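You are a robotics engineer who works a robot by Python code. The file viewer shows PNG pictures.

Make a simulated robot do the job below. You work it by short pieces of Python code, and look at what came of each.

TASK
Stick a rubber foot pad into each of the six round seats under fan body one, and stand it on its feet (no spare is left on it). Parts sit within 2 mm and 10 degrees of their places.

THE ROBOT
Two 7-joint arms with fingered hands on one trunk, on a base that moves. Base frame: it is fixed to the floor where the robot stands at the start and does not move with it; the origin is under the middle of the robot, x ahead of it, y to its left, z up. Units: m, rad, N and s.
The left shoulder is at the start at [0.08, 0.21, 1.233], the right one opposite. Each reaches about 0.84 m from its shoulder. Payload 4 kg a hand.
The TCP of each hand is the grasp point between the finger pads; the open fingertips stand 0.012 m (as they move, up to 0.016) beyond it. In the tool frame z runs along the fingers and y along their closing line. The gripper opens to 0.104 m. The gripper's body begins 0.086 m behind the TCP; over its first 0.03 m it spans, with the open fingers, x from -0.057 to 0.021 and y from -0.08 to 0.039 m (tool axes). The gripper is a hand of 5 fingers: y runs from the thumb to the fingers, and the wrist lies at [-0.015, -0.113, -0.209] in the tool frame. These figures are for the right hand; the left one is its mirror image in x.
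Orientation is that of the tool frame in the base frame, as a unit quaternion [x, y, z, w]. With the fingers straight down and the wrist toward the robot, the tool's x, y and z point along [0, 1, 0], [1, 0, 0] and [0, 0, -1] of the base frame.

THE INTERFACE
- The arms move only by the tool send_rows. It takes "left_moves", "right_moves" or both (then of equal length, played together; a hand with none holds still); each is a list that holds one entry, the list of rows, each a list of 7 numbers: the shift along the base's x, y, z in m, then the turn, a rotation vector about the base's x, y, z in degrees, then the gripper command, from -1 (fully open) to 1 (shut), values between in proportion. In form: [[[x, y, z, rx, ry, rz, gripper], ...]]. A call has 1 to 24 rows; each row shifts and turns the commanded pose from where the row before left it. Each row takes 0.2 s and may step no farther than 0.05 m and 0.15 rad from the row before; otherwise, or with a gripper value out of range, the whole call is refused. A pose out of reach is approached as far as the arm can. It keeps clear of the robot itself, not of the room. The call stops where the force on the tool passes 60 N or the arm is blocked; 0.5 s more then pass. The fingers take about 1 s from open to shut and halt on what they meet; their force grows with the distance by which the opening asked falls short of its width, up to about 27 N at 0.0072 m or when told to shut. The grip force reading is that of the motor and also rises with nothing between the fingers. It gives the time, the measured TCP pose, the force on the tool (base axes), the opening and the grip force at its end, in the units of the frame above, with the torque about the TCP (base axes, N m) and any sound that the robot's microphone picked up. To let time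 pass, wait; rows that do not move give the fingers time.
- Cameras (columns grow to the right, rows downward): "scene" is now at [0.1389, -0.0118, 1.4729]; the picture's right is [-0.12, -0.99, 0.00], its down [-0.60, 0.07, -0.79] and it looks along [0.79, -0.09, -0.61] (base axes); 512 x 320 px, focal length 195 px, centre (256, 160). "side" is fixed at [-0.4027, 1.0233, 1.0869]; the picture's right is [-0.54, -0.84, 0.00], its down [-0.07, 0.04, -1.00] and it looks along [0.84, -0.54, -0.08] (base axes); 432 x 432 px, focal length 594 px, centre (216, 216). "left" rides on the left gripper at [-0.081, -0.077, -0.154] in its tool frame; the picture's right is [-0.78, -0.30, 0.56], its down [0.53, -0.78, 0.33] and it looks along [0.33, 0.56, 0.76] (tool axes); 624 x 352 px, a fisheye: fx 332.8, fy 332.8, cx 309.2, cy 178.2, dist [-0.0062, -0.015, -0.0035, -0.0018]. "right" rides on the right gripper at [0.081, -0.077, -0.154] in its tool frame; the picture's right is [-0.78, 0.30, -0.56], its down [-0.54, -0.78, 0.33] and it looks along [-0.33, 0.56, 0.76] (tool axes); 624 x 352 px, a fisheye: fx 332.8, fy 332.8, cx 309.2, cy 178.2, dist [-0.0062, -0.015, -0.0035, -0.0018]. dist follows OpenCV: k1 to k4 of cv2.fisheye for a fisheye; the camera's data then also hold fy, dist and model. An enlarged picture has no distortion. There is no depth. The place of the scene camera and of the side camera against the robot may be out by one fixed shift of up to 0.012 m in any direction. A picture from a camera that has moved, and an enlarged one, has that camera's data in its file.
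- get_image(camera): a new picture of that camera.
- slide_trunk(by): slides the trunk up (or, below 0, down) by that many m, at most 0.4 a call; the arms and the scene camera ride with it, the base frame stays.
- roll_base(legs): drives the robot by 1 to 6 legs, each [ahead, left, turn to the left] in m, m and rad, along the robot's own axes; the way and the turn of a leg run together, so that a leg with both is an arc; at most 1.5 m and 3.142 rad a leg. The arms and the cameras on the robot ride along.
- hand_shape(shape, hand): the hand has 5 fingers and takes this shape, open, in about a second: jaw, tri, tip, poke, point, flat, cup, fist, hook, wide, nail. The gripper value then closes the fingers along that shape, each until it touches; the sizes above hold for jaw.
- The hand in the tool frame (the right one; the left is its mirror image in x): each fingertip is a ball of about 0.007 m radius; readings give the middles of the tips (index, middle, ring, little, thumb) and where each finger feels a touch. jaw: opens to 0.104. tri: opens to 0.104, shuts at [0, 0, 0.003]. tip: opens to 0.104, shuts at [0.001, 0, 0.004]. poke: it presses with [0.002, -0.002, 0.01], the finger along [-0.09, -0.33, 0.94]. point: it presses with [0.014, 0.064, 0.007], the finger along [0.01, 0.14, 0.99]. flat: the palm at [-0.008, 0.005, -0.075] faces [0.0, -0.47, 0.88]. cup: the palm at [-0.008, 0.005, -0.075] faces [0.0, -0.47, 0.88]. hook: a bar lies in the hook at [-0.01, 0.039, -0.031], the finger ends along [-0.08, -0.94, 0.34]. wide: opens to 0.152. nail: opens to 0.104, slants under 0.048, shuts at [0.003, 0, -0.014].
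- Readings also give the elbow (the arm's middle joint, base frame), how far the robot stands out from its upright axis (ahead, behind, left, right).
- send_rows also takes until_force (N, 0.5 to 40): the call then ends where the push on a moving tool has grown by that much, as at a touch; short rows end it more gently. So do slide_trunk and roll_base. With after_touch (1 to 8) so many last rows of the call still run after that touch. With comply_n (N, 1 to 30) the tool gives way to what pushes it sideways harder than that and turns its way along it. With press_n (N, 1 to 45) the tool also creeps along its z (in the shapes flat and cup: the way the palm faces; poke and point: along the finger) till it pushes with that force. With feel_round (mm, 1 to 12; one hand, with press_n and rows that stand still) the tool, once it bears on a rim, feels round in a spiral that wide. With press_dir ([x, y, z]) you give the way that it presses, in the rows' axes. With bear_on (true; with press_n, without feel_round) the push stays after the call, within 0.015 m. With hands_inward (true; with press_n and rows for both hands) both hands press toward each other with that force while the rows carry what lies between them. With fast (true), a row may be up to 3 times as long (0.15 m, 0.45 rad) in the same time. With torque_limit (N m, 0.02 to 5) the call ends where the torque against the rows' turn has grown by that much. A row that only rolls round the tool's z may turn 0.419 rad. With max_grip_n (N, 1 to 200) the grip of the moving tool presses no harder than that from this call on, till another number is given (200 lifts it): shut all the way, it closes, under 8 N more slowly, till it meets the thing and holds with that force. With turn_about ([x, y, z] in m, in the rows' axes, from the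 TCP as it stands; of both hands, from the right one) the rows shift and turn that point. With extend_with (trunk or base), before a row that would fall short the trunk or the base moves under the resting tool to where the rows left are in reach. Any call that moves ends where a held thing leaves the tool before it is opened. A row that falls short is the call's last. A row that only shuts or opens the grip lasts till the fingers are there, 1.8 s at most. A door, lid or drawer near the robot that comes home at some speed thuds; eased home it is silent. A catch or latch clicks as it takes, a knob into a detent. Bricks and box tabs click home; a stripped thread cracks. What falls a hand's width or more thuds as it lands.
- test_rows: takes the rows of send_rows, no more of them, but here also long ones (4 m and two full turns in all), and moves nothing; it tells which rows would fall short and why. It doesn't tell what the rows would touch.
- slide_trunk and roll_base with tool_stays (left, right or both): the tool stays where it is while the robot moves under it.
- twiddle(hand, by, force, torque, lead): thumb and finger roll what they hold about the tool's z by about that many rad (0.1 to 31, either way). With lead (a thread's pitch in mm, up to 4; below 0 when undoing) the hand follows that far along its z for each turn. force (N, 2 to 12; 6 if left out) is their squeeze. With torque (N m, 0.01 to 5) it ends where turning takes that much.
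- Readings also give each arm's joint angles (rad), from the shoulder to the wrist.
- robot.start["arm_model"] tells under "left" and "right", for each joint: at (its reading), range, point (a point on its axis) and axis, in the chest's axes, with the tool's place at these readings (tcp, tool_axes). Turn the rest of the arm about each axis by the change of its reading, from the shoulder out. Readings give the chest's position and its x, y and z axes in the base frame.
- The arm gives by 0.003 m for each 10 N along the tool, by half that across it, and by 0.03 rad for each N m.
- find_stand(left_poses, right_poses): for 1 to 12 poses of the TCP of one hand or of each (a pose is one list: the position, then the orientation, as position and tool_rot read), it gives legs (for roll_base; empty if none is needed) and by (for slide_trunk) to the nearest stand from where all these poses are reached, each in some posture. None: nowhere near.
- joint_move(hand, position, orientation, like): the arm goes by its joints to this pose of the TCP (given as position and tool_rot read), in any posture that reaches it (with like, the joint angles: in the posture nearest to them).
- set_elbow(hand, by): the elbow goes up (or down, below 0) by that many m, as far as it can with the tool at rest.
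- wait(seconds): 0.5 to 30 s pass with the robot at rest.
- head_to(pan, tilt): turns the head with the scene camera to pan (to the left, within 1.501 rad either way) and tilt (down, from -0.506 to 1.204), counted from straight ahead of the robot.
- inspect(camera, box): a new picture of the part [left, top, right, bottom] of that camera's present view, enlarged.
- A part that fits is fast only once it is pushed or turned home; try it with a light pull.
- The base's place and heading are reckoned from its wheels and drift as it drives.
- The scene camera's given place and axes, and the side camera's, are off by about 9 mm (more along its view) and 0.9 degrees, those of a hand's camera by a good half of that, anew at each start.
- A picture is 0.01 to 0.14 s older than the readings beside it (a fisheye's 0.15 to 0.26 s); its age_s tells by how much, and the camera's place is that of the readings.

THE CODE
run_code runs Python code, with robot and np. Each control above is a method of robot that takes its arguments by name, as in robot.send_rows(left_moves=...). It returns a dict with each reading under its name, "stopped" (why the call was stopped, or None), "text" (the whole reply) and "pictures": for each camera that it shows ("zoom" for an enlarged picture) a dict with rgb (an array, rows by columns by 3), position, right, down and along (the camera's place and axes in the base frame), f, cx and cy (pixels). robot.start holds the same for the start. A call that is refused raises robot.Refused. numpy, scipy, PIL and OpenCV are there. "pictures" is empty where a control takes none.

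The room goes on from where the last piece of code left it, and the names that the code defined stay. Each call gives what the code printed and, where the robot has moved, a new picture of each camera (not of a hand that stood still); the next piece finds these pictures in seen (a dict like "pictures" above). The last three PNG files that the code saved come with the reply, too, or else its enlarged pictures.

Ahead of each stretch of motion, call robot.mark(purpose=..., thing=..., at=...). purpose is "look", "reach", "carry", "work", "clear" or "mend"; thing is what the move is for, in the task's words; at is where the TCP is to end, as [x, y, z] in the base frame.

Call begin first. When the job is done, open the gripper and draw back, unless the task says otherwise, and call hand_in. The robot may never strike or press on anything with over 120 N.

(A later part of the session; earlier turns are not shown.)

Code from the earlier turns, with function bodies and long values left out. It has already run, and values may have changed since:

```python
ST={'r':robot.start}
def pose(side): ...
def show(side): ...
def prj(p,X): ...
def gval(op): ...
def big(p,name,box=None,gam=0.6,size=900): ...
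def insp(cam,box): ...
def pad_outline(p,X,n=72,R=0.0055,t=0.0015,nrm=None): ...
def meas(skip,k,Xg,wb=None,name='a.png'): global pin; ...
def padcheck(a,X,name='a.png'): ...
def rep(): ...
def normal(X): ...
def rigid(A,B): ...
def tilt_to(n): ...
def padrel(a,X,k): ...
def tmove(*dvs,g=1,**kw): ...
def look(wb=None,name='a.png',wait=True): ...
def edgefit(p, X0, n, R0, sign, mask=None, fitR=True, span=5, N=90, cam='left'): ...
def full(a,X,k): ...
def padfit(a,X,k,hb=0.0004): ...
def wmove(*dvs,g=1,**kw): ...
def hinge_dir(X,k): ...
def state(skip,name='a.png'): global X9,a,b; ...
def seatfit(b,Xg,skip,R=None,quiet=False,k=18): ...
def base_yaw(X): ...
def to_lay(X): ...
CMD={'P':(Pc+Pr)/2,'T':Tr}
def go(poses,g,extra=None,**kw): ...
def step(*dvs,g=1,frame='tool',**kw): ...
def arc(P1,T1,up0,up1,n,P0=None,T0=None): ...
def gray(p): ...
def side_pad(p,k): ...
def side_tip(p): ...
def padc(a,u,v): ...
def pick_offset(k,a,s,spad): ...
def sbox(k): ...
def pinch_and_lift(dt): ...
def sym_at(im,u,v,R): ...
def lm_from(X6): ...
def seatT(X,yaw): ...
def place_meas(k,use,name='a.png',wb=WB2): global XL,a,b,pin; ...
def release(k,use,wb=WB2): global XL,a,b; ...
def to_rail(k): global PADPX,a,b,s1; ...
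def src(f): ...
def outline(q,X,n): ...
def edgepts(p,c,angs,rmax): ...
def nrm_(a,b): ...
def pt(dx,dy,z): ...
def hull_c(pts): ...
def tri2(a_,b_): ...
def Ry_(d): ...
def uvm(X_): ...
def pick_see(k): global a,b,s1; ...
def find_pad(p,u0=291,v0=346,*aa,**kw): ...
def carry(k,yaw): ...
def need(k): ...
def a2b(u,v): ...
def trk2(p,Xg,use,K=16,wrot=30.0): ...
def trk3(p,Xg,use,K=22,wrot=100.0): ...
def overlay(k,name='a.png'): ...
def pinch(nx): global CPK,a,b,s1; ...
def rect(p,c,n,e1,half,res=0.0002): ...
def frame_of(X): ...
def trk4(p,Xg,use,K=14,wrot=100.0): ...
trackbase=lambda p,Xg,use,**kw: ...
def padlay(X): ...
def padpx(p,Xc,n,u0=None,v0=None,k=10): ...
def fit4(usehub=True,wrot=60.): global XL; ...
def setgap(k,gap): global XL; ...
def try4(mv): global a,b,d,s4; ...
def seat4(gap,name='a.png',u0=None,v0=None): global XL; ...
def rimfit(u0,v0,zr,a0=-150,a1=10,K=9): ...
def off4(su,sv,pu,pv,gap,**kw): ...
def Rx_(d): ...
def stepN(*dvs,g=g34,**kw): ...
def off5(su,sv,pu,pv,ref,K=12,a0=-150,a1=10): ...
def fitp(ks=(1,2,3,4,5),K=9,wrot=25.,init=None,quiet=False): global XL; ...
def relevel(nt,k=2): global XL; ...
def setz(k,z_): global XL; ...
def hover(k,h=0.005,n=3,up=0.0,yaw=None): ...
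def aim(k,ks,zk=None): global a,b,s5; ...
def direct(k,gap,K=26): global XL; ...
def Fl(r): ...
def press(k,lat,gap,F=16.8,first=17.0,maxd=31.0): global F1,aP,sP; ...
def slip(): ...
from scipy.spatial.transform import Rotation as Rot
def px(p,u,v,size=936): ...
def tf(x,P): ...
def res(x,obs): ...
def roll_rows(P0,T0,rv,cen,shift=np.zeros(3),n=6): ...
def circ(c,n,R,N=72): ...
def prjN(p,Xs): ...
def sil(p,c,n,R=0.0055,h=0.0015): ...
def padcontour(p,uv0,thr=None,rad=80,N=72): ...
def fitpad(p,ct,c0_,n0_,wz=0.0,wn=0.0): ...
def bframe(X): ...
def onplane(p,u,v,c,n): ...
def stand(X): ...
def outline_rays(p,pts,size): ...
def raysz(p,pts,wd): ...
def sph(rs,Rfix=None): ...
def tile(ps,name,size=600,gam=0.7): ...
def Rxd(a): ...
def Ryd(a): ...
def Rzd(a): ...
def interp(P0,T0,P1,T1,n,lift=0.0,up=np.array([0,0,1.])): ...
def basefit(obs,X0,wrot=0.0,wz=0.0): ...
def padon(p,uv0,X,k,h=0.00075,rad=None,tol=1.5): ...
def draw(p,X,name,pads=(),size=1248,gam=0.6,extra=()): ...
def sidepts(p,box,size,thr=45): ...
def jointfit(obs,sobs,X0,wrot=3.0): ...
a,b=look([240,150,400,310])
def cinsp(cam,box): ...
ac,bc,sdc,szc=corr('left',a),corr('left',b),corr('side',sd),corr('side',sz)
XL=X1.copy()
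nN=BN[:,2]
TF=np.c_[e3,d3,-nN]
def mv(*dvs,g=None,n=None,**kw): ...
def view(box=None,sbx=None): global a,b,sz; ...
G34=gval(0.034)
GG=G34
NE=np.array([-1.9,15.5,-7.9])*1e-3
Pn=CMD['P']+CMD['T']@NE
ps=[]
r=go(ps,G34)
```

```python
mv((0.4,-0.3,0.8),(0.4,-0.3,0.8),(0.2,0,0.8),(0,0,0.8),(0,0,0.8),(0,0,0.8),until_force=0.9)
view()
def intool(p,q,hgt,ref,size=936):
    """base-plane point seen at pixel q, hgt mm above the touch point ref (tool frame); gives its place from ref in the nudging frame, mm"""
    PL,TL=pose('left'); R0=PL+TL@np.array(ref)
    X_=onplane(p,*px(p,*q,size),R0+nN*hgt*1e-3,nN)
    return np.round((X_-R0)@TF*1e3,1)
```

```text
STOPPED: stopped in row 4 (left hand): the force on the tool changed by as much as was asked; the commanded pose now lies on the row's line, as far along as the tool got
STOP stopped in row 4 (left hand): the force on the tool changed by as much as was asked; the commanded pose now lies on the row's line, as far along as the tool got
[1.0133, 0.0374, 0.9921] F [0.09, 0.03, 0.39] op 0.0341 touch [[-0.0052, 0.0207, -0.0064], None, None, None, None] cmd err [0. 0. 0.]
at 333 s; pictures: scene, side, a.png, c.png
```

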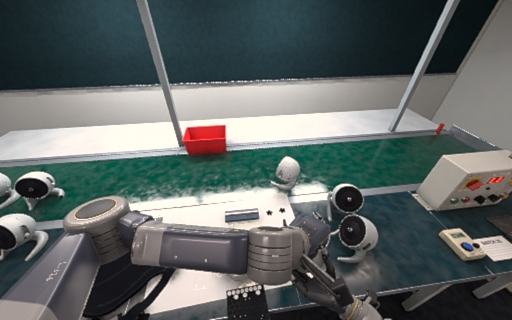

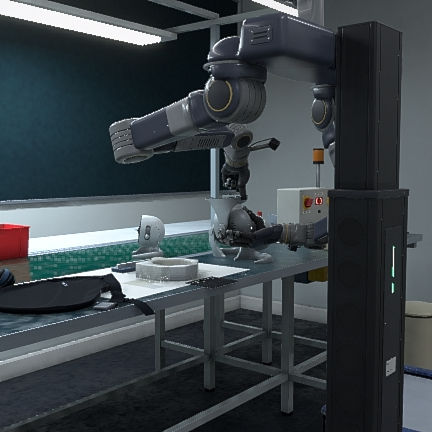

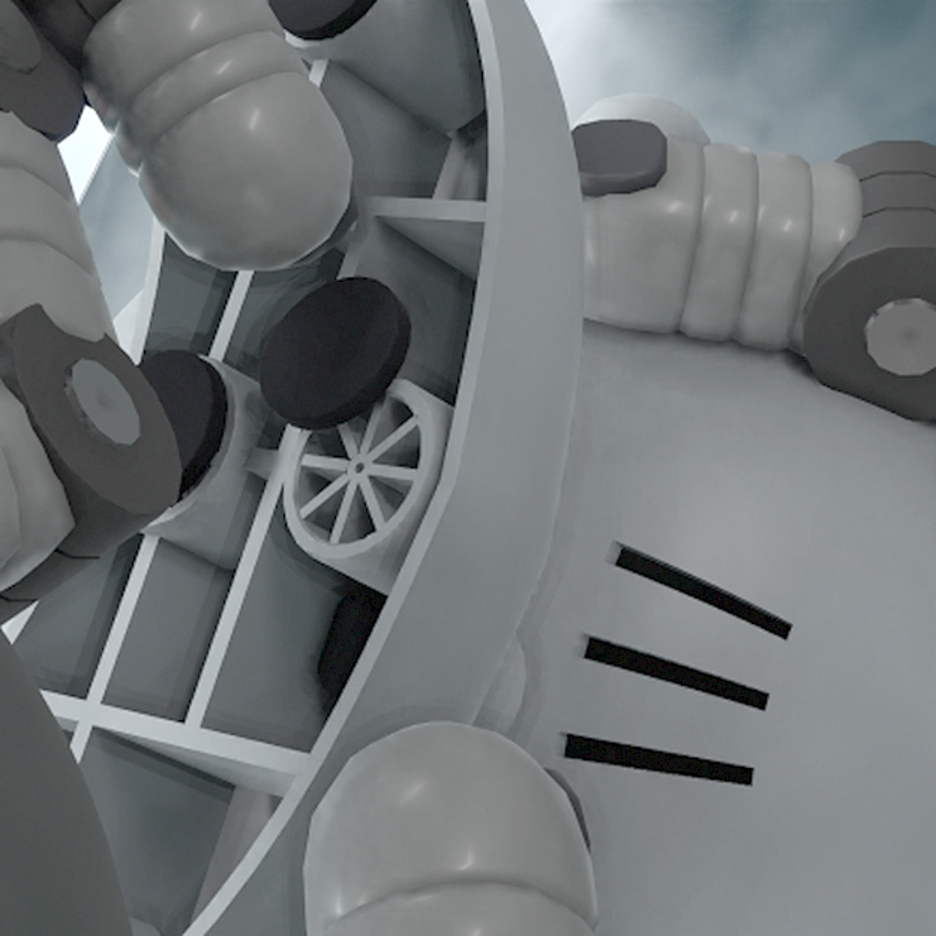

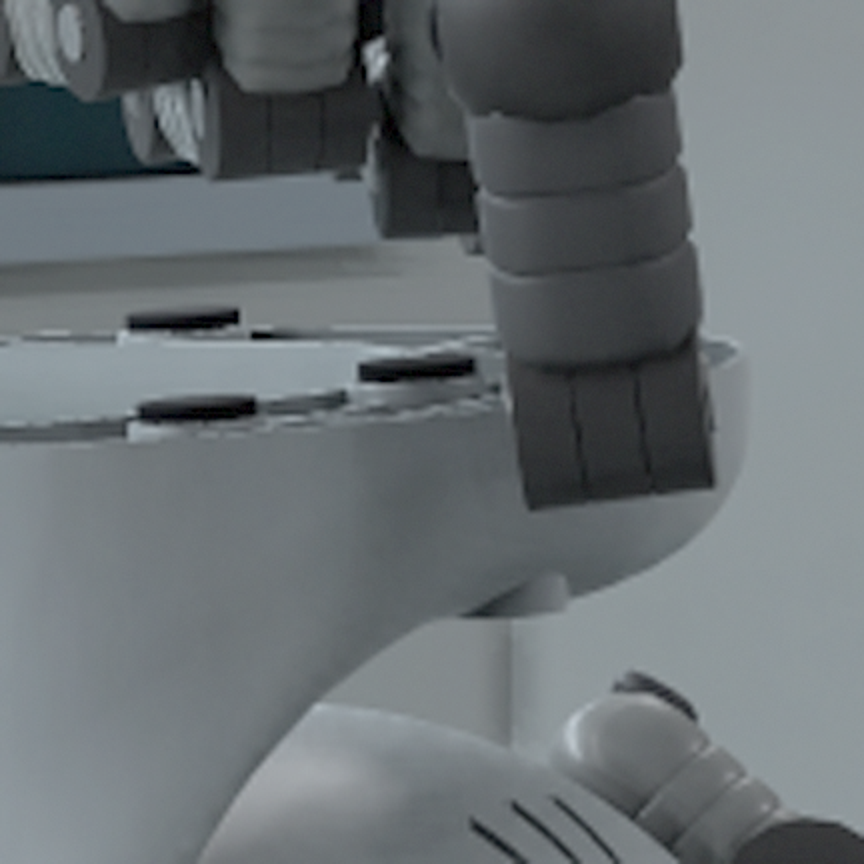

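```python
REFN=[-0.0027,0.0207,-0.0064]
print('hub',intool(a,(359,467),1.1,REFN),'pad top',intool(a,(333,348),2.0,REFN))
PL,TL=pose('left')
for t in ([-0.0052,0.0207,-0.0064],[-0.0002,0.0207,-0.0064],[-0.0027,0.019,-0.0064]): print(np.round((np.array(prj(a,PL+TL@np.array(t)))+.5)*1.5))
print('nail corner',intool(a,(335,245),0.5,REFN),intool(a,(355,215),0.5,REFN),intool(a,(300,266),0.5,REFN))
```

```text
hub [  2.5 -20.   -1.1] pad top [  2.1 -11.   -2. ]
[375. 200.]
[321. 236.]
[355. 238.]
nail corner [ 1.2 -2.  -0.5] [-0.9 -0.6 -0.5] [ 4.3 -1.8 -0.5]
at 333 s; pictures: none, as the robot has not moved
```

```python
mv((0,-1.5,0),(0.1,-2.5,0),(0.1,-2.5,0),(0,-2,-0.2),until_force=2.5)
view()
```

```text
[1.0048, 0.0422, 0.9932] F [0.7, -0.29, -0.09] op 0.035 touch [[-0.002, 0.0209, -0.0072], None, None, None, None] cmd err [-0.4 -1.2 -1.3]
at 335 s; pictures: scene, left, side, a.png, c.png
```

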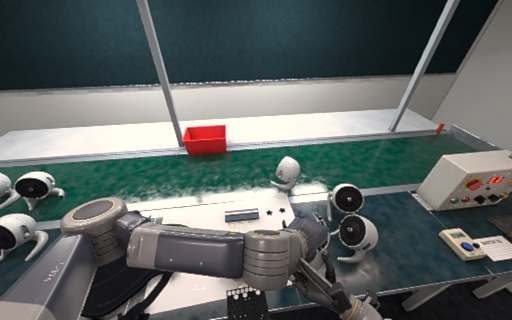

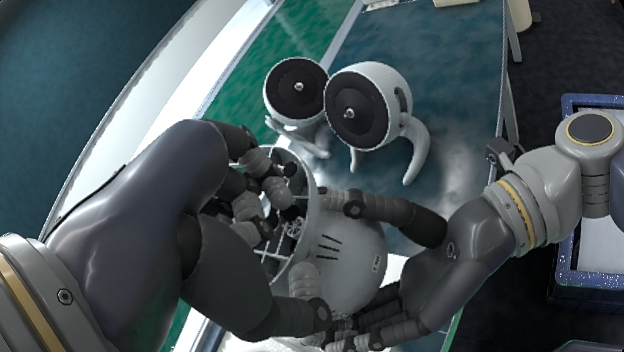

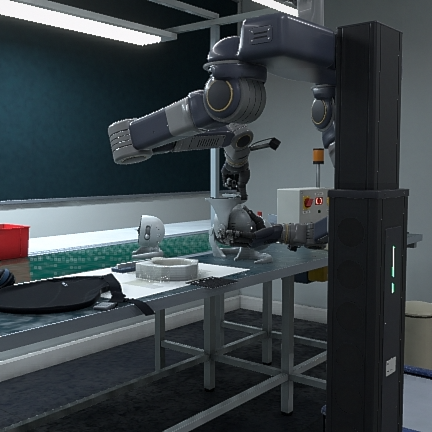

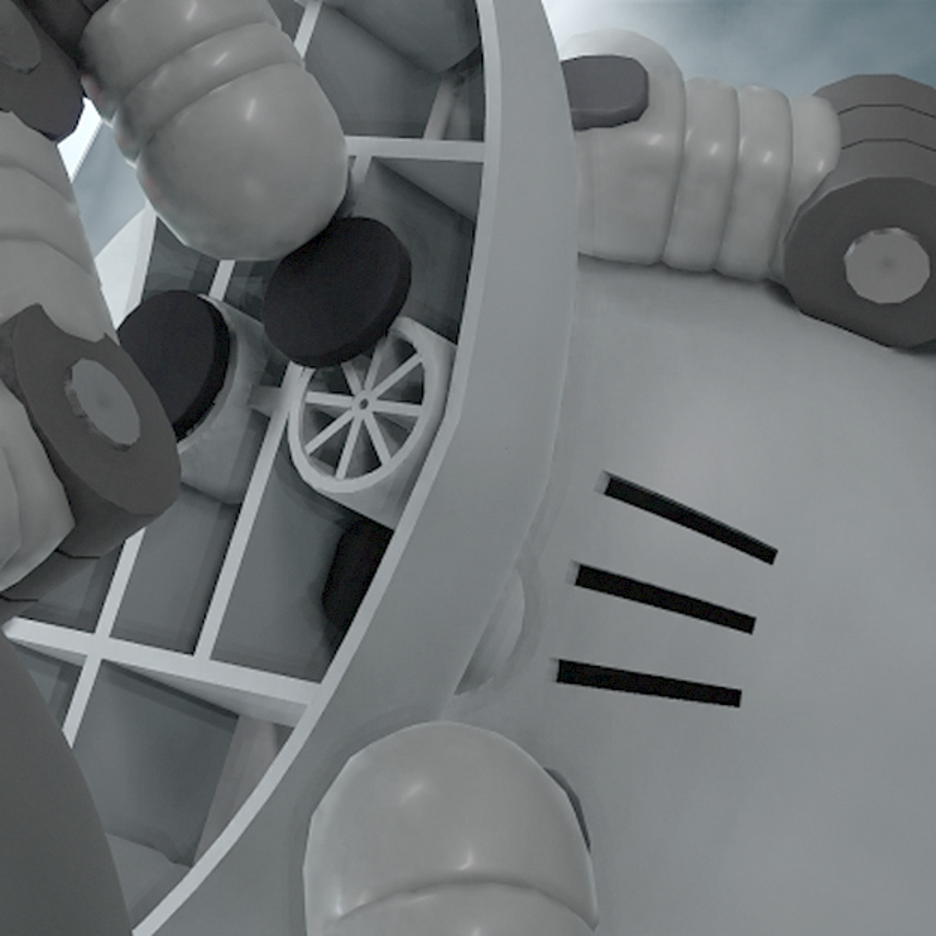

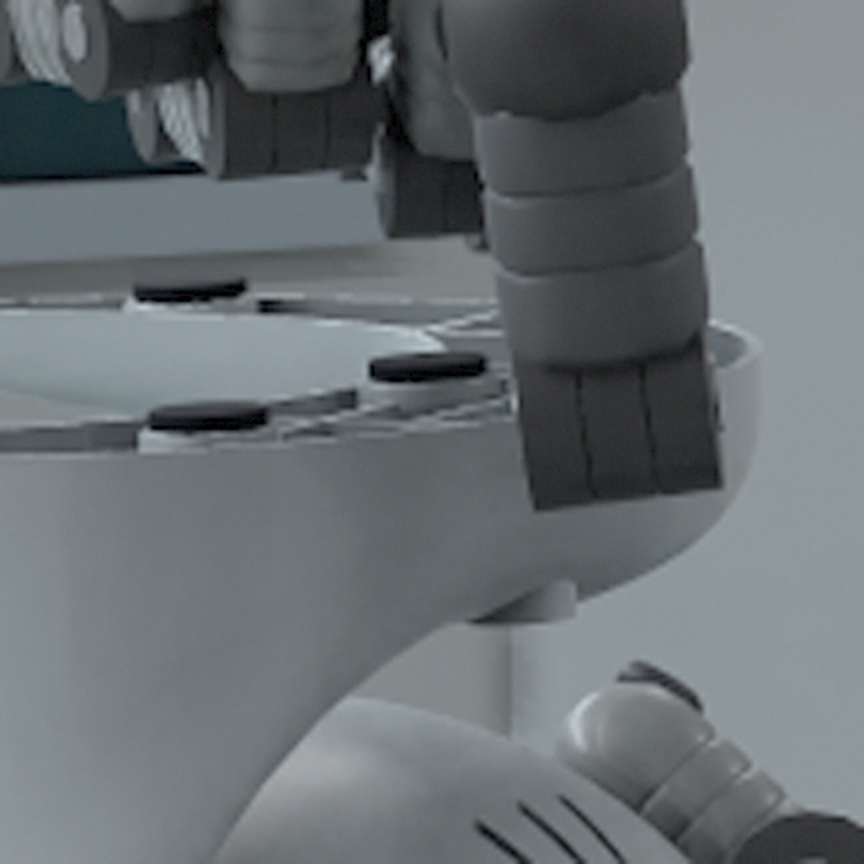

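```python
mv((0,2,0),(0,2.5,0),(0,1.5,0.5))
mv((0,0,0.6),(0,0,0.6),(0,0,0.6),(0,0,0.6),(0,0,0.6),until_force=0.9)
show('left')
r=mv(*([(0,0,0)]*2+[(0,-0.6,0)]*13),press_n=1.5,press_dir=[float(x) for x in -nN]); print(r['text'][:300])
CMD['P']=CMD['P']+nN*((pose('left')[0]-CMD['P'])@nN)
view()
```

```text
STOPPED: stopped in row 4 (left hand): the force on the tool changed by as much as was asked; the commanded pose now lies on the row's line, as far along as the tool got
STOP stopped in row 4 (left hand): the force on the tool changed by as much as was asked; the commanded pose now lies on the row's line, as far along as the tool got
left {'position': [1.0095, 0.0388, 0.9924], 'tool_rot': [0.863, 0.494, 0.022, 0.102], 'wrist_force': [-0.5, -0.4, 0.7], 'ft_torque': [-0.01, 0.01, -0.05], 'opening': 0.0343, 'grip_force': 0.0, 'shape': 'nail', 'fingertips': [[-0.0015, 0.0236, -0.0138], [0.0082, -0.0034, -0.0471], [0.0243, -0.007, -0.0552], [0.0364, -0.0077, -0.0601], [-0.0021, -0.0252, -0.0144]], 'touch': [[-0.0045, 0.0211, -0.0052], None, None, None, None], 'joint angles': [0.03, 1.286, -1.573, 1.857, 0.586, -1.155, 1.127], 'elbow': [0.8897, 0.4367, 1.1462]}
clock: 340.4
left_position: [1.003, 0.0419, 0.9921]
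left_tool_rot: [0.863, 0.494, 0.022, 0.102]
left_wrist_force: [0.5, 0.1, 0.7]
left_ft_torque: [-0.01, 0.01, -0.03]
left_opening: 0.0348
left_grip_force: 0.1
left_shape: nail
left_fingertips: [[-0.0015, 0.0236, -0.0138], [0.0082, -0.0034, -0.0471], 
[1.0031, 0.0423, 0.9926] F [-0.12, -0.01, 0.32] op 0.0348 touch None cmd err [-0.2  0.5 -0.5]
at 341 s; pictures: scene, side, a.png, c.png
```

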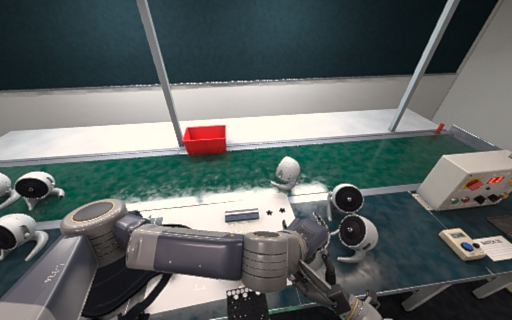

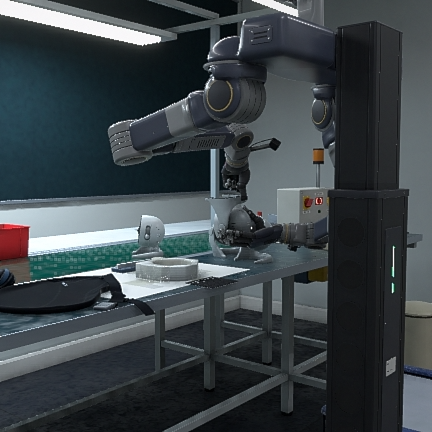

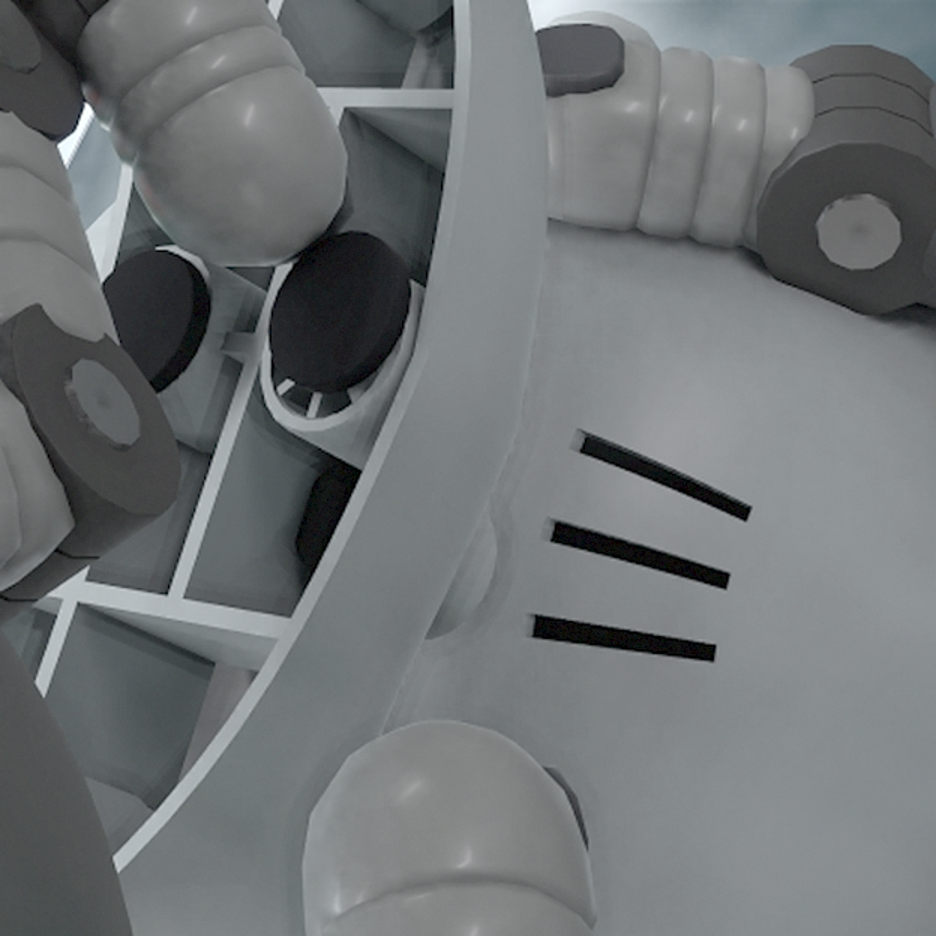

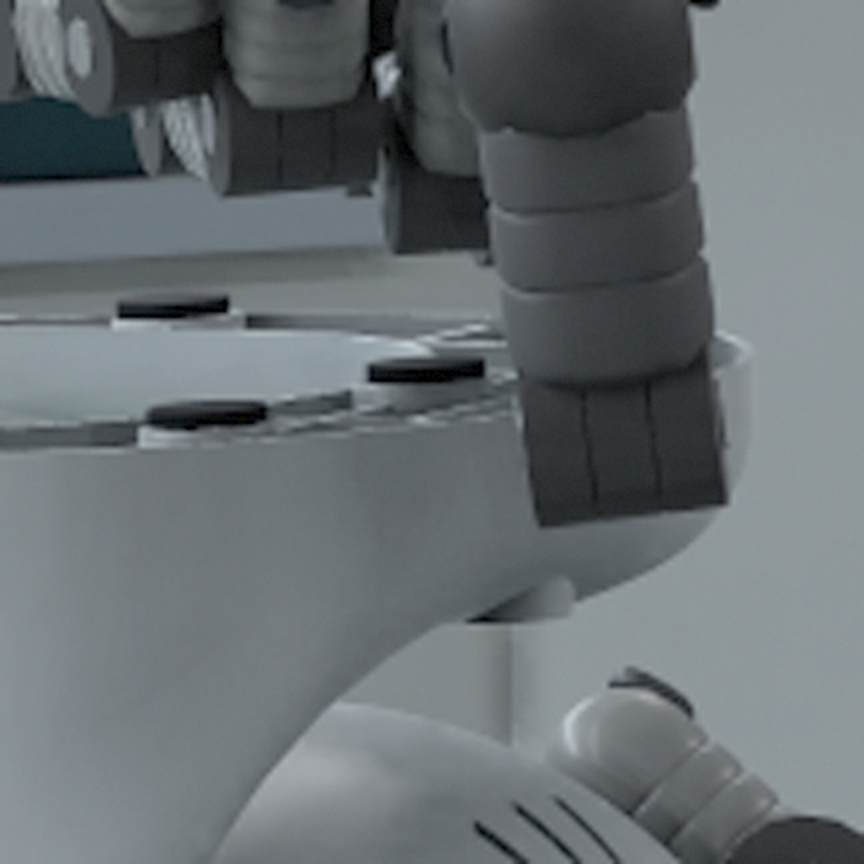

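```python
b=cinsp('left',[235,130,385,280]); big(b,'b.png',size=1248,gam=0.55)
z=cinsp('left',[262,190,318,246]); big(z,'a.png',size=936,gam=0.5)
sz=cinsp('side',[208,190,240,206]); big(sz,'c.png',size=1200)
```

```text
at 341 s; pictures: b.png, a.png, c.png
```

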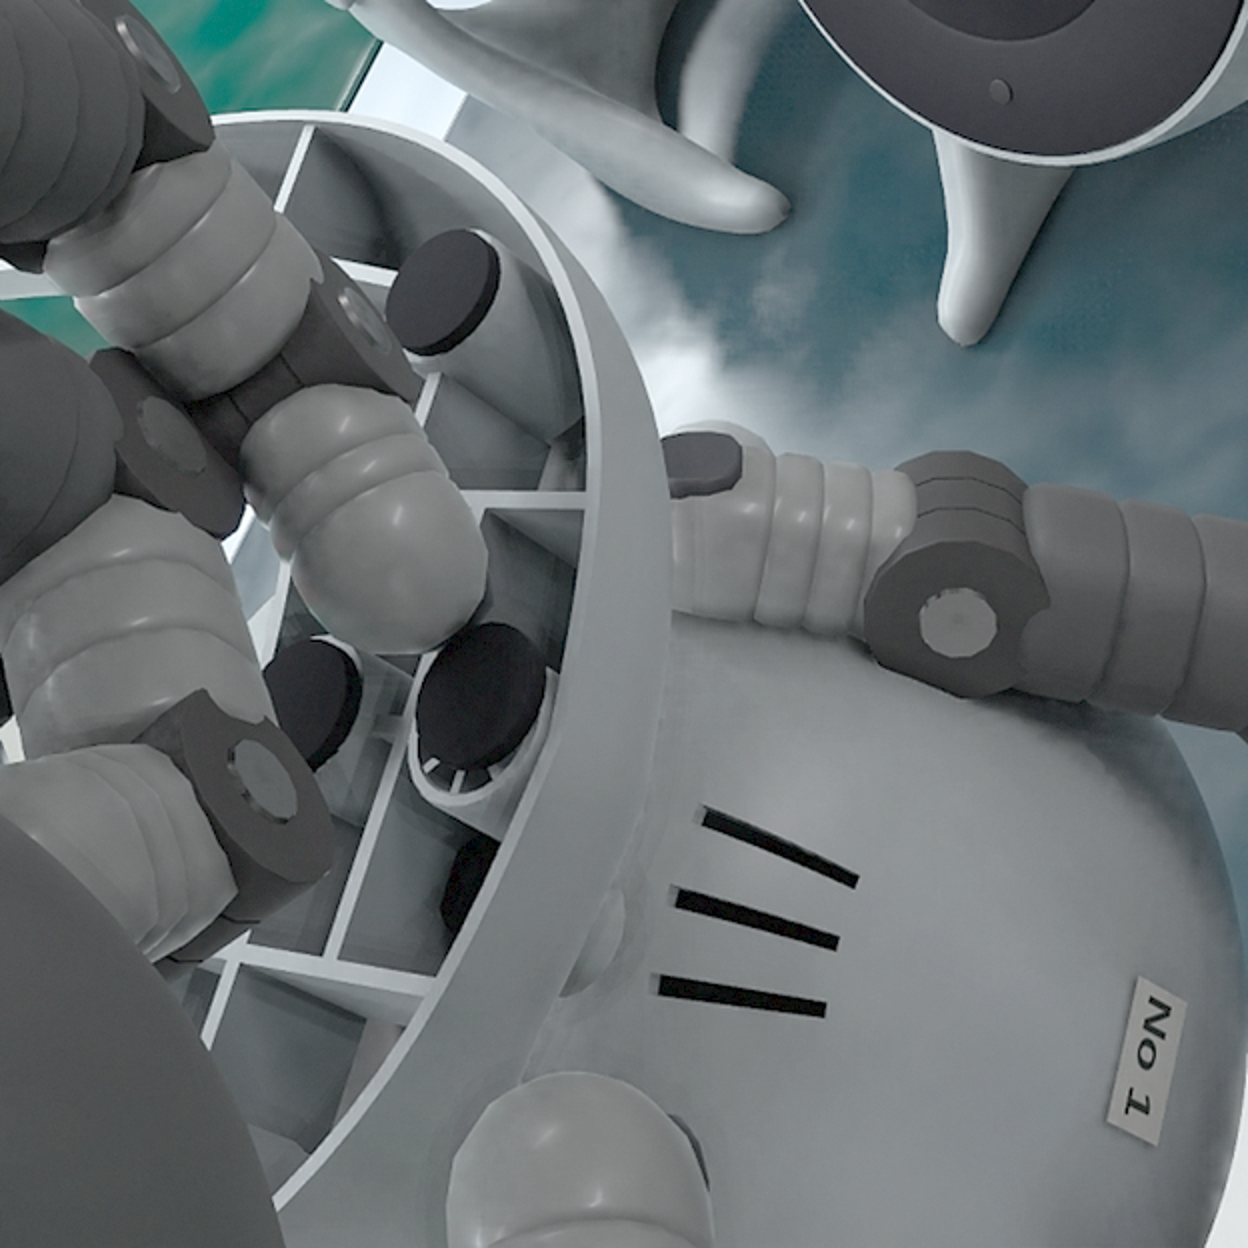

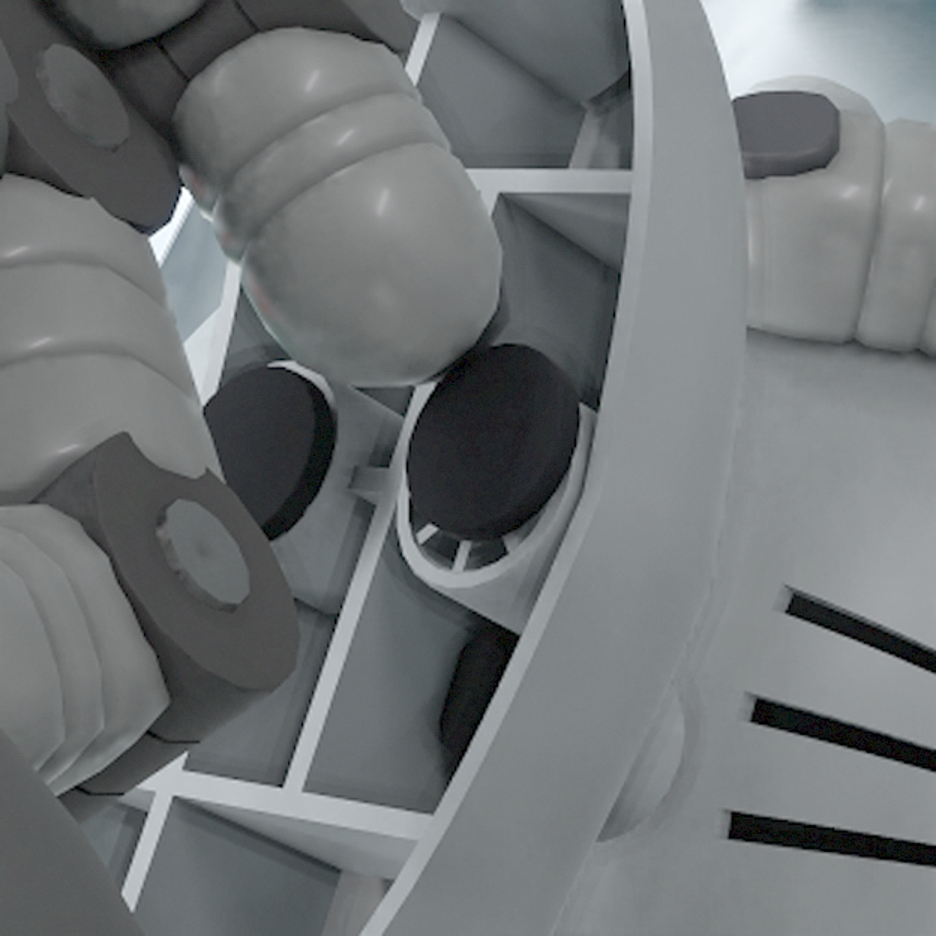

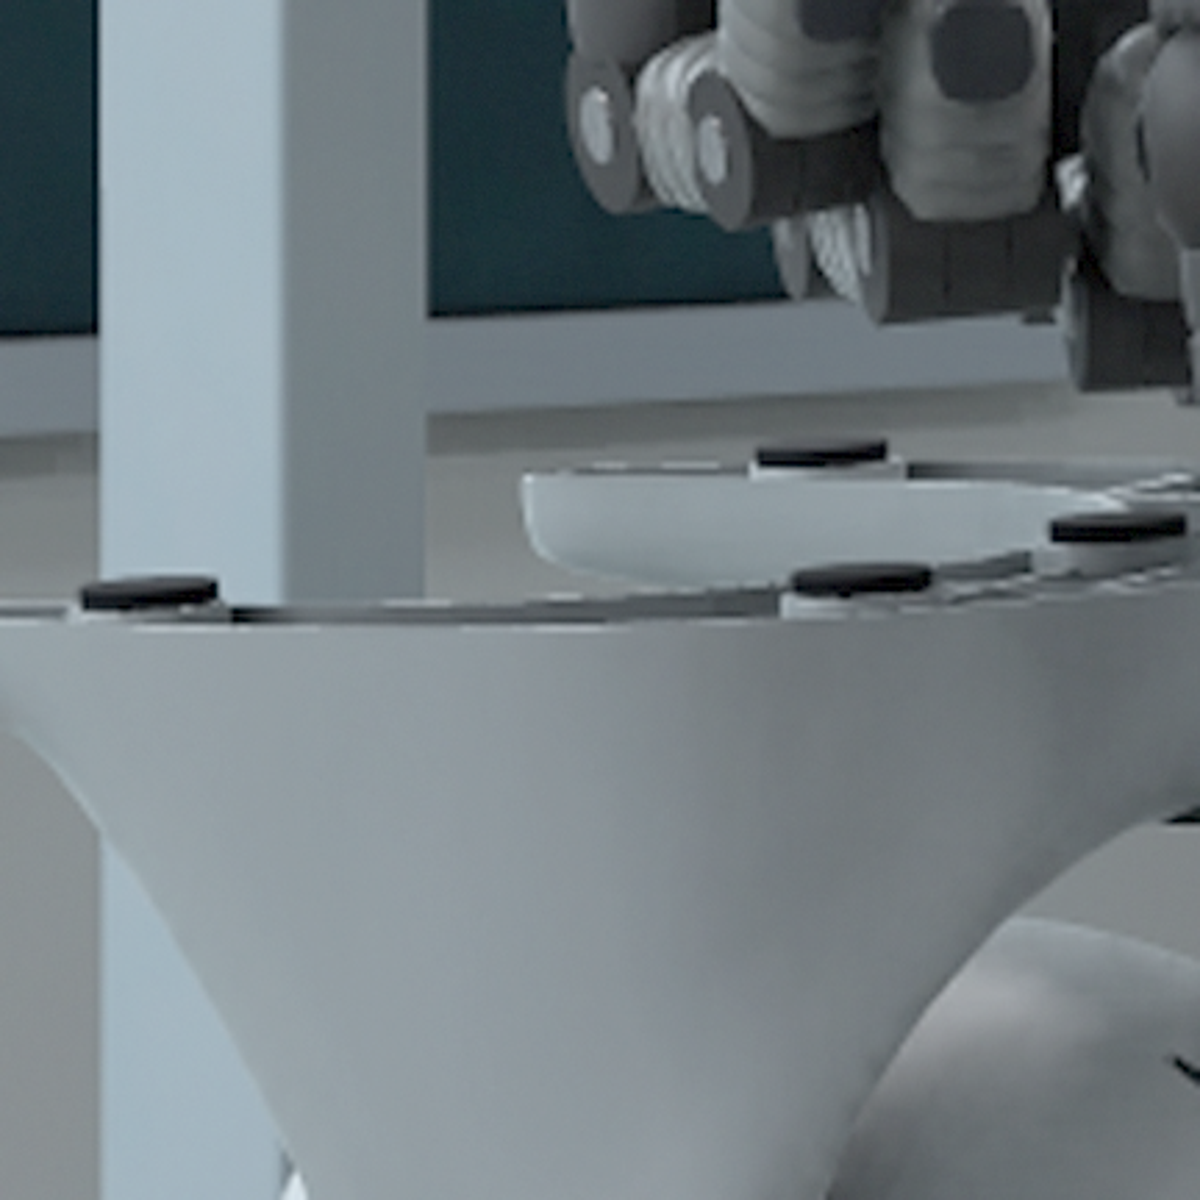

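```python
BN=bframe(XL)
print(np.round((XL-XL[3])@BN*1e3,1))
# rib junctions from the earlier calibrated picture (ac, bc)
J_=[onplane(ac,409,199,XL[7],nN),onplane(bc,*px(bc,479,354),XL[7],nN),onplane(ac,*(505,207),XL[7],nN)]
print(np.round((np.array(J_)-XL[3])@BN*1e3,1))
o=np.array([[8.9,-18.5,-1.4],[8.0,18.4,-1.4]])
XL=np.vstack([XL[:10],XL[3]+o@BN.T*1e-3])
obs=[(z,10,px(z,492,181),0),(z,11,px(z,296,799),0),(z,6,px(z,168,779),0),(z,3,px(z,481,478),0)]
X1,x,e=basefit(obs,XL,wrot=100,wz=1); print(np.round(x[:3]*1e3,1),np.round(np.degrees(x[3:]),1),np.round(e,2))
pc={}
for k,p,q in ((3,z,px(z,490,437)),(4,b,px(b,440,290,1248))):
    o=padon(p,q,X1,k); pc[k]=o[3]; print(k,o[:3])
draw(z,X1,'a.png',pads=[pc[3]],size=936,gam=0.5)
```

```text
[[ 77.1  50.1  -0.7]
 [ 18.7  36.4  -0.3]
 [ 18.4   0.   -0.1]
 [  0.    0.    0. ]
 [ 19.  -36.4   0. ]
 [ 77.4 -50.   -0.3]
 [ 18.3  18.8  -1.6]
 [ 18.5 -18.8  -1.4]
 [ 46.1 -43.1  -1.5]
 [  8.5  -0.   -1.5]]
[[  9.  -18.7  -1.4]
 [  9.4 -18.9  -1.4]
 [ -2.5 -19.1  -1.4]]
[-0.7  0.3  1.1] [-0.6  0.3  0.3] [-0.54  0.63 -0.99 -1.32  0.29 -0.09  1.34  0.91 -1.02  0.44  0.51  1.11]
3 (array([-0.22, -2.05]), 55, np.float64(0.04))
4 (array([-0.14,  0.12]), 64, np.float64(0.05))
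at 341 s; pictures: a.png
```

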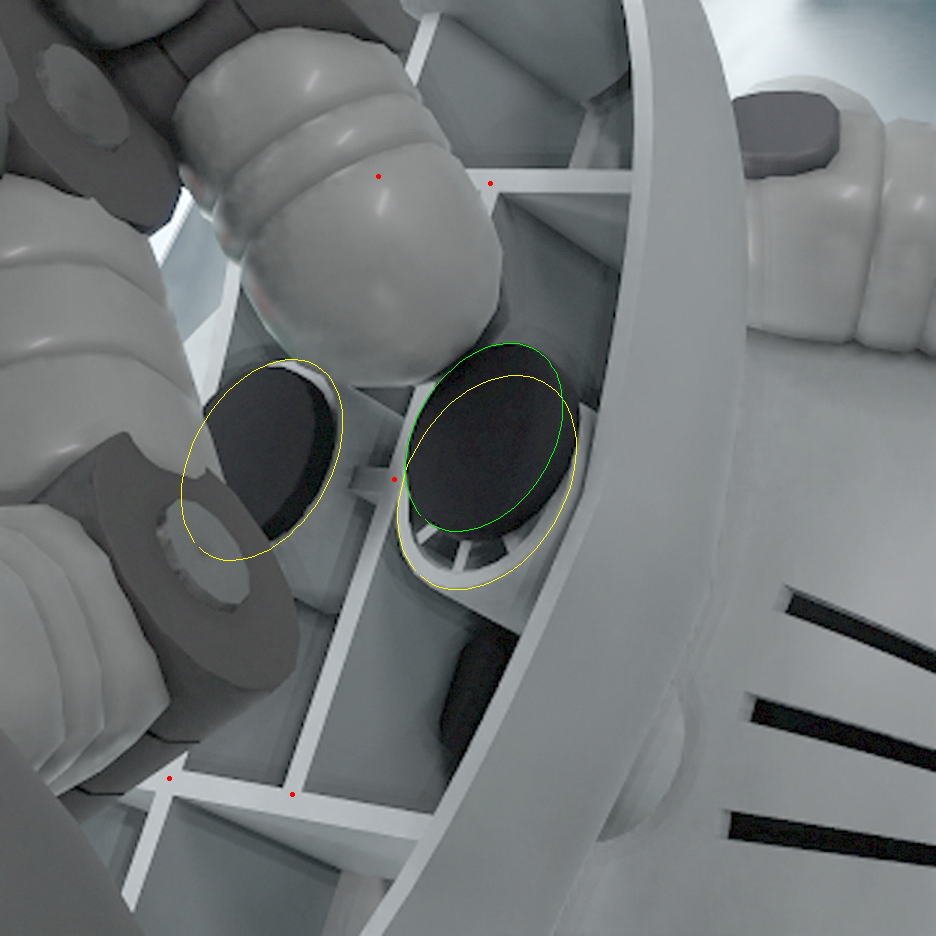

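```python
XL=X1.copy()
show('left'); PL,TL=pose('left')
tips=np.array(ST['r']['left_fingertips']); REFN=tips[0]+np.array([0,-0.0033,0.0072])
print(REFN)
print('hub',intool(z,(487,482),1.1,REFN),'pad top',intool(z,(485,437),2.6,REFN))
print('nail vis',intool(z,(503,318),0.7,REFN),intool(z,(470,352),0.7,REFN),intool(z,(435,380),0.7,REFN))
print('ball',np.round((np.array(prj(z,PL+TL@tips[0]))+.5)*1.5),'R px',z['f']*1.5*0.007/np.linalg.norm(PL+TL@tips[0]-z['position']))
```

```text
left {'position': [1.0031, 0.0423, 0.9926], 'tool_rot': [0.863, 0.494, 0.022, 0.102], 'wrist_force': [0.1, -0.4, -0.6], 'mean force': [-0.12, -0.01, 0.32], 'ft_torque': [-0.02, 0.01, 0.0], 'opening': 0.0348, 'grip_force': 0.0, 'shape': 'nail', 'fingertips': [[-0.0015, 0.0236, -0.0138], [0.0082, -0.0034, -0.0471], [0.0243, -0.007, -0.0552], [0.0364, -0.0077, -0.0601], [-0.0021, -0.0252, -0.0144]], 'joint angles': [0.044, 1.279, -1.578, 1.883, 0.578, -1.168, 1.134], 'elbow': [0.8864, 0.4402, 1.1442]}
[-0.0015  0.0203 -0.0066]
hub [ 1.4 -9.5 -1.1] pad top [-0.  -8.  -2.6]
nail vis [-1.6  0.5 -0.7] [ 1.  -0.4 -0.7] [ 3.7 -0.7 -0.7]
ball [397. 260.] R px 125.39932398741443
at 341 s; pictures: none, as the robot has not moved
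```

```python
PL,TL=pose('left'); R0=PL+TL@REFN
cpad=R0+TF@np.array([-1.6,-8,0])*1e-3      # pad centre in the hand's own measure
def swing(c,ang,n,dv=(0,0,0),lift=0.0):
    global TF
    P0_,T0_=CMD['P'].copy(),CMD['T'].copy(); ps=[]
    for i in range(1,n+1):
        f=0.5-0.5*np.cos(np.pi*i/n); Rr=Rot.from_rotvec(nN*np.radians(ang)*f).as_matrix()
        ps.append((c+Rr@(P0_-c+TF@np.array(dv)*1e-3*min(1,i/2))+nN*lift*1e-3*np.sin(np.pi*i/n),Rr@T0_))
    TF=Rr@TF
    return go(ps,GG)
r=swing(cpad,-24,6,dv=(1.0,2.0,-2.2),lift=1.0); print(r['stopped'])
view(box=[262,190,318,246])
```

```text
None
[1.0086, 0.0428, 0.9937] F [0.1, -0.5, 0.19] op 0.0348 touch None cmd err [-1.2  1.1  0.6]
at 343 s; pictures: scene, left, side, a.png, c.png
```

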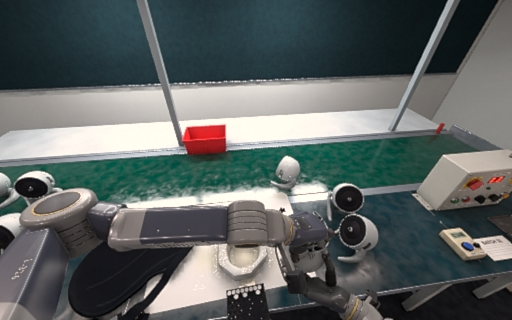

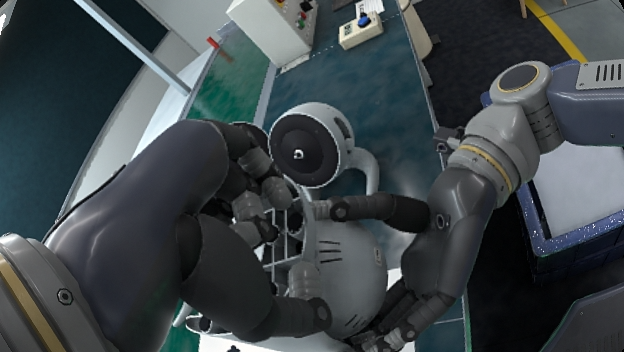

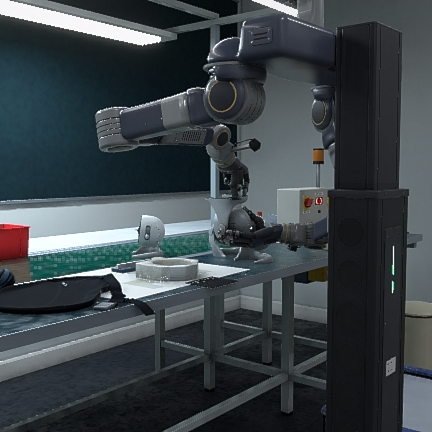

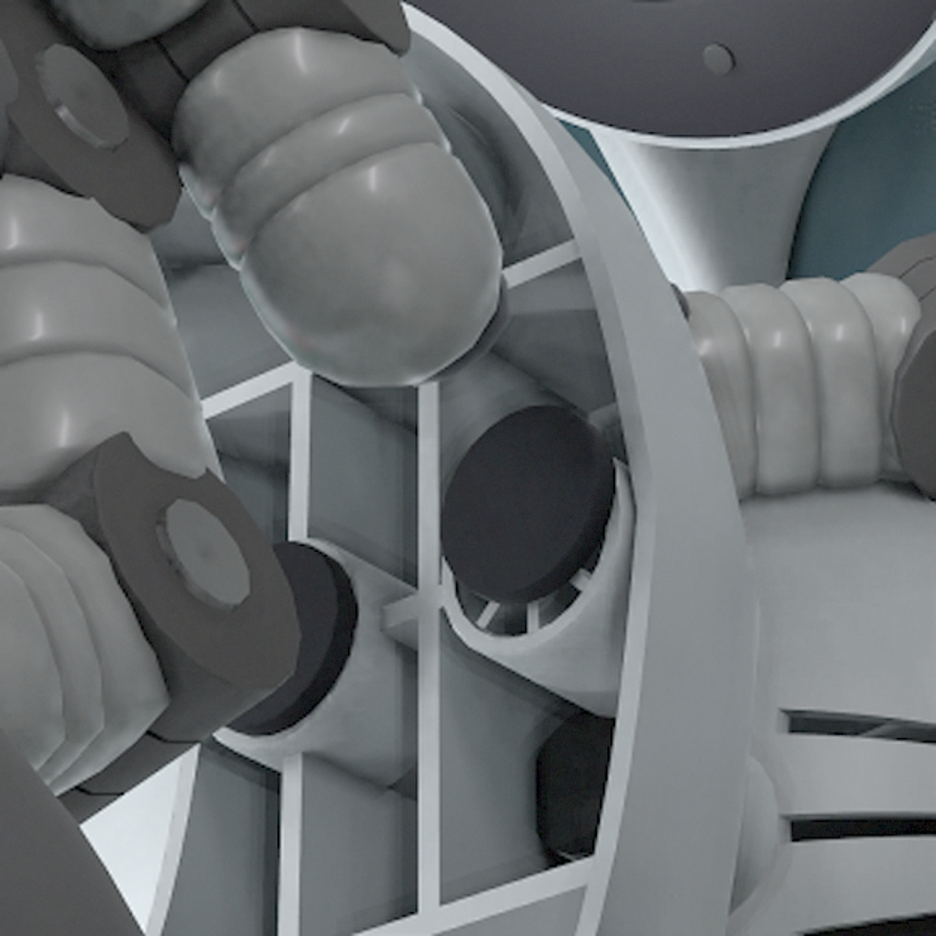

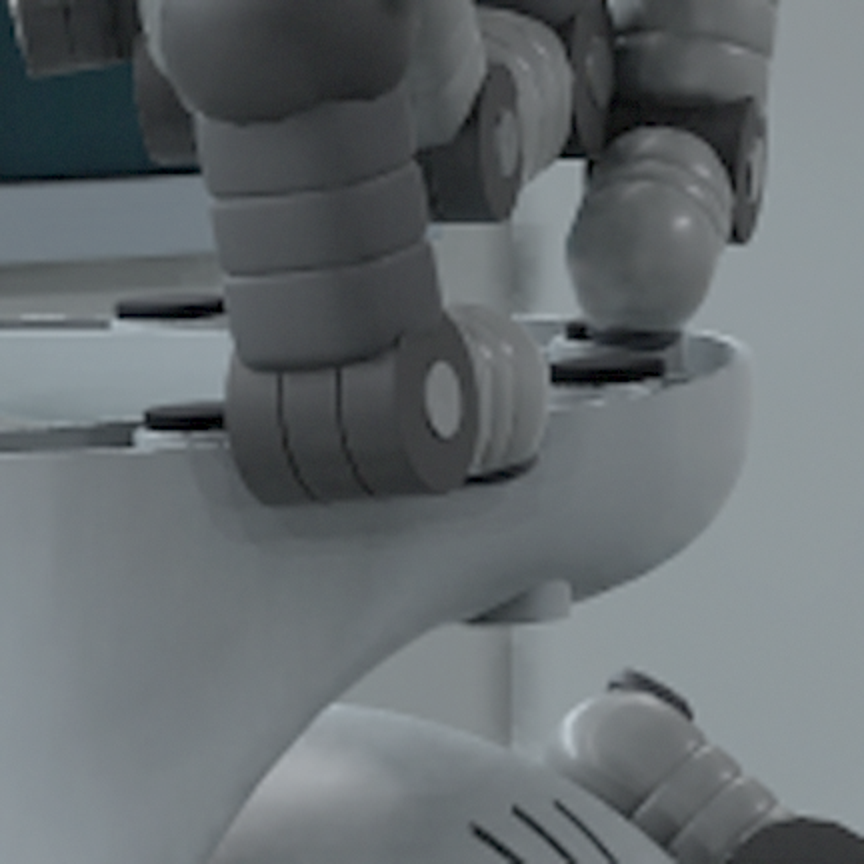

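```python
print('pad top',intool(a,(521,502),-0.1,REFN),'hub',intool(a,(533,545),-1.6,REFN))
mv((0,-1.0,0.8),(0,-1.2,0.6),until_force=1.5)
ZB=[262,190,318,246]
view(box=ZB)
```

```text
pad top [  0.  -11.6   0.1] hub [  0.7 -13.4   1.6]
[1.0089, 0.0452, 0.993] F [-0.1, -0.16, 0.2] op 0.0348 touch None cmd err [ 0.4  1.5 -0.2]
at 344 s; pictures: scene, side, a.png, c.png
```

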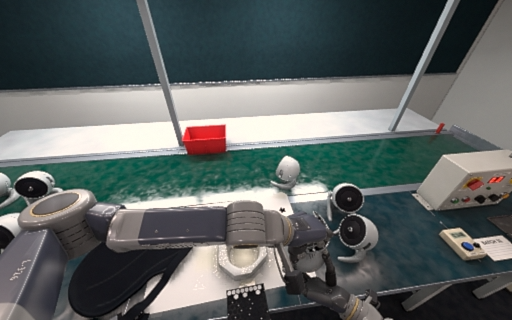

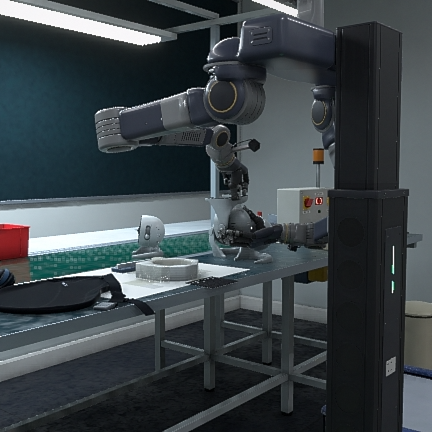

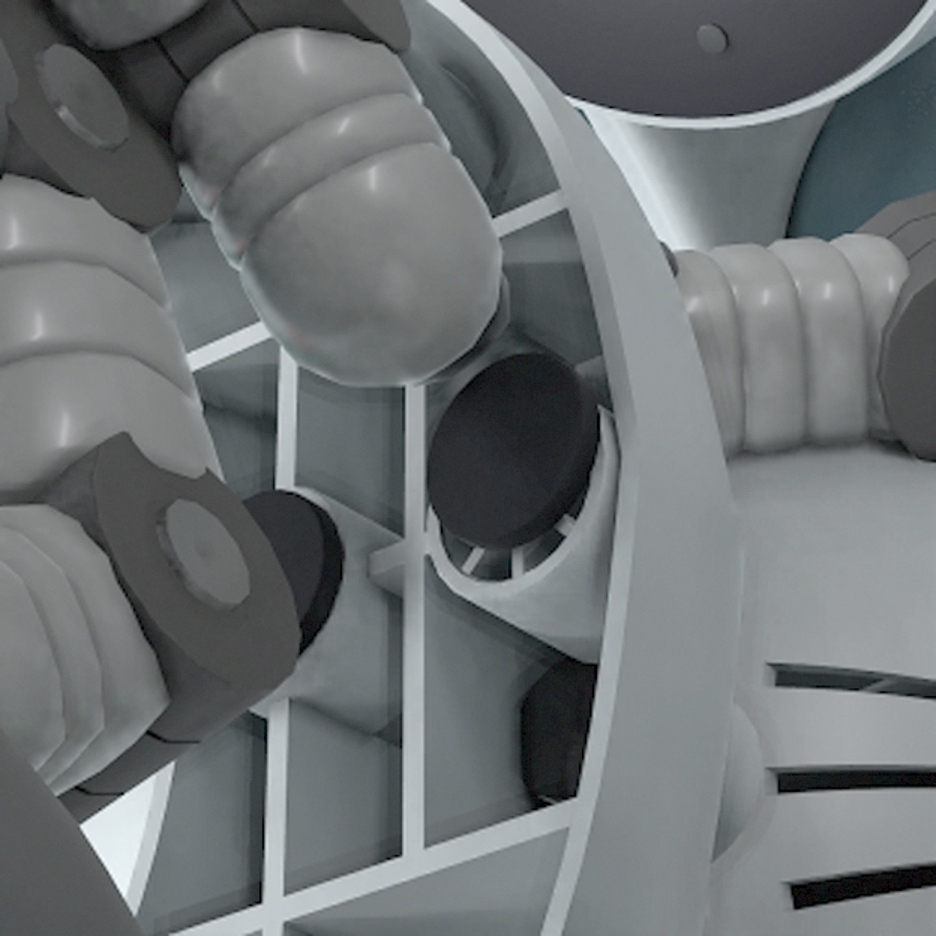

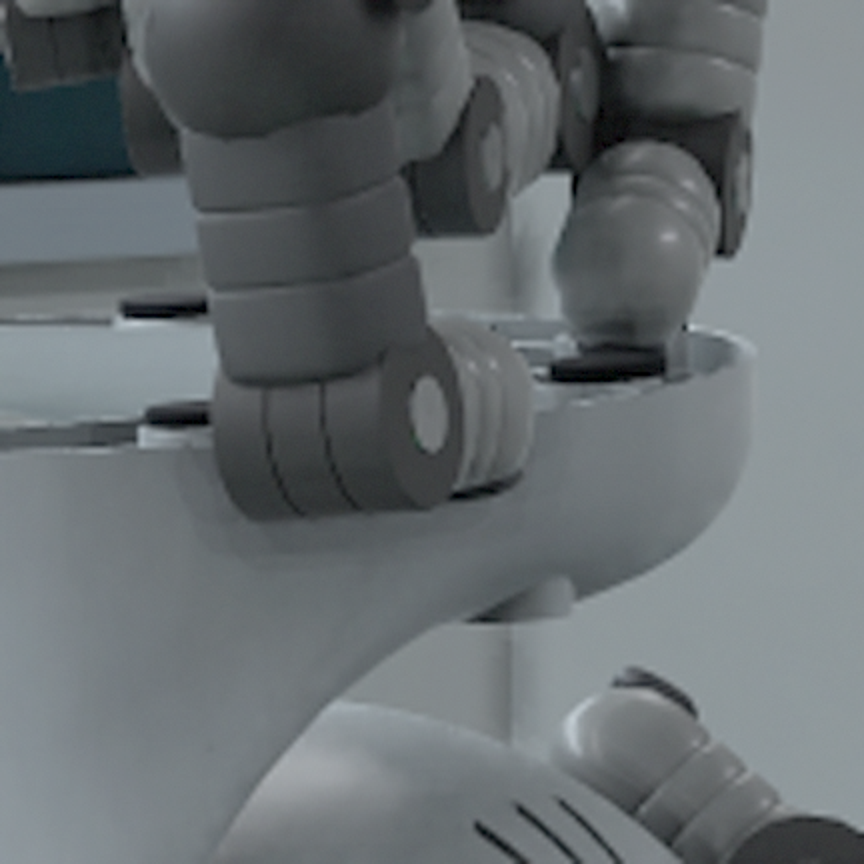

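```python
print('pad top',intool(a,(507,447),1.4,REFN))
mv((-1.0,-0.6,0.1),(-0.5,-1.1,0.1),(0,-1.1,0),until_force=1.5)
view(box=ZB)
```

```text
pad top [-0.3 -8.4 -1.4]
[1.005, 0.0456, 0.9923] F [0.03, -0.38, 0.3] op 0.0342 touch [[-0.0011, 0.02, -0.0079], None, None, None, None] cmd err [-1.   1.7  0.2]
at 346 s; pictures: scene, left, side, a.png, c.png
```

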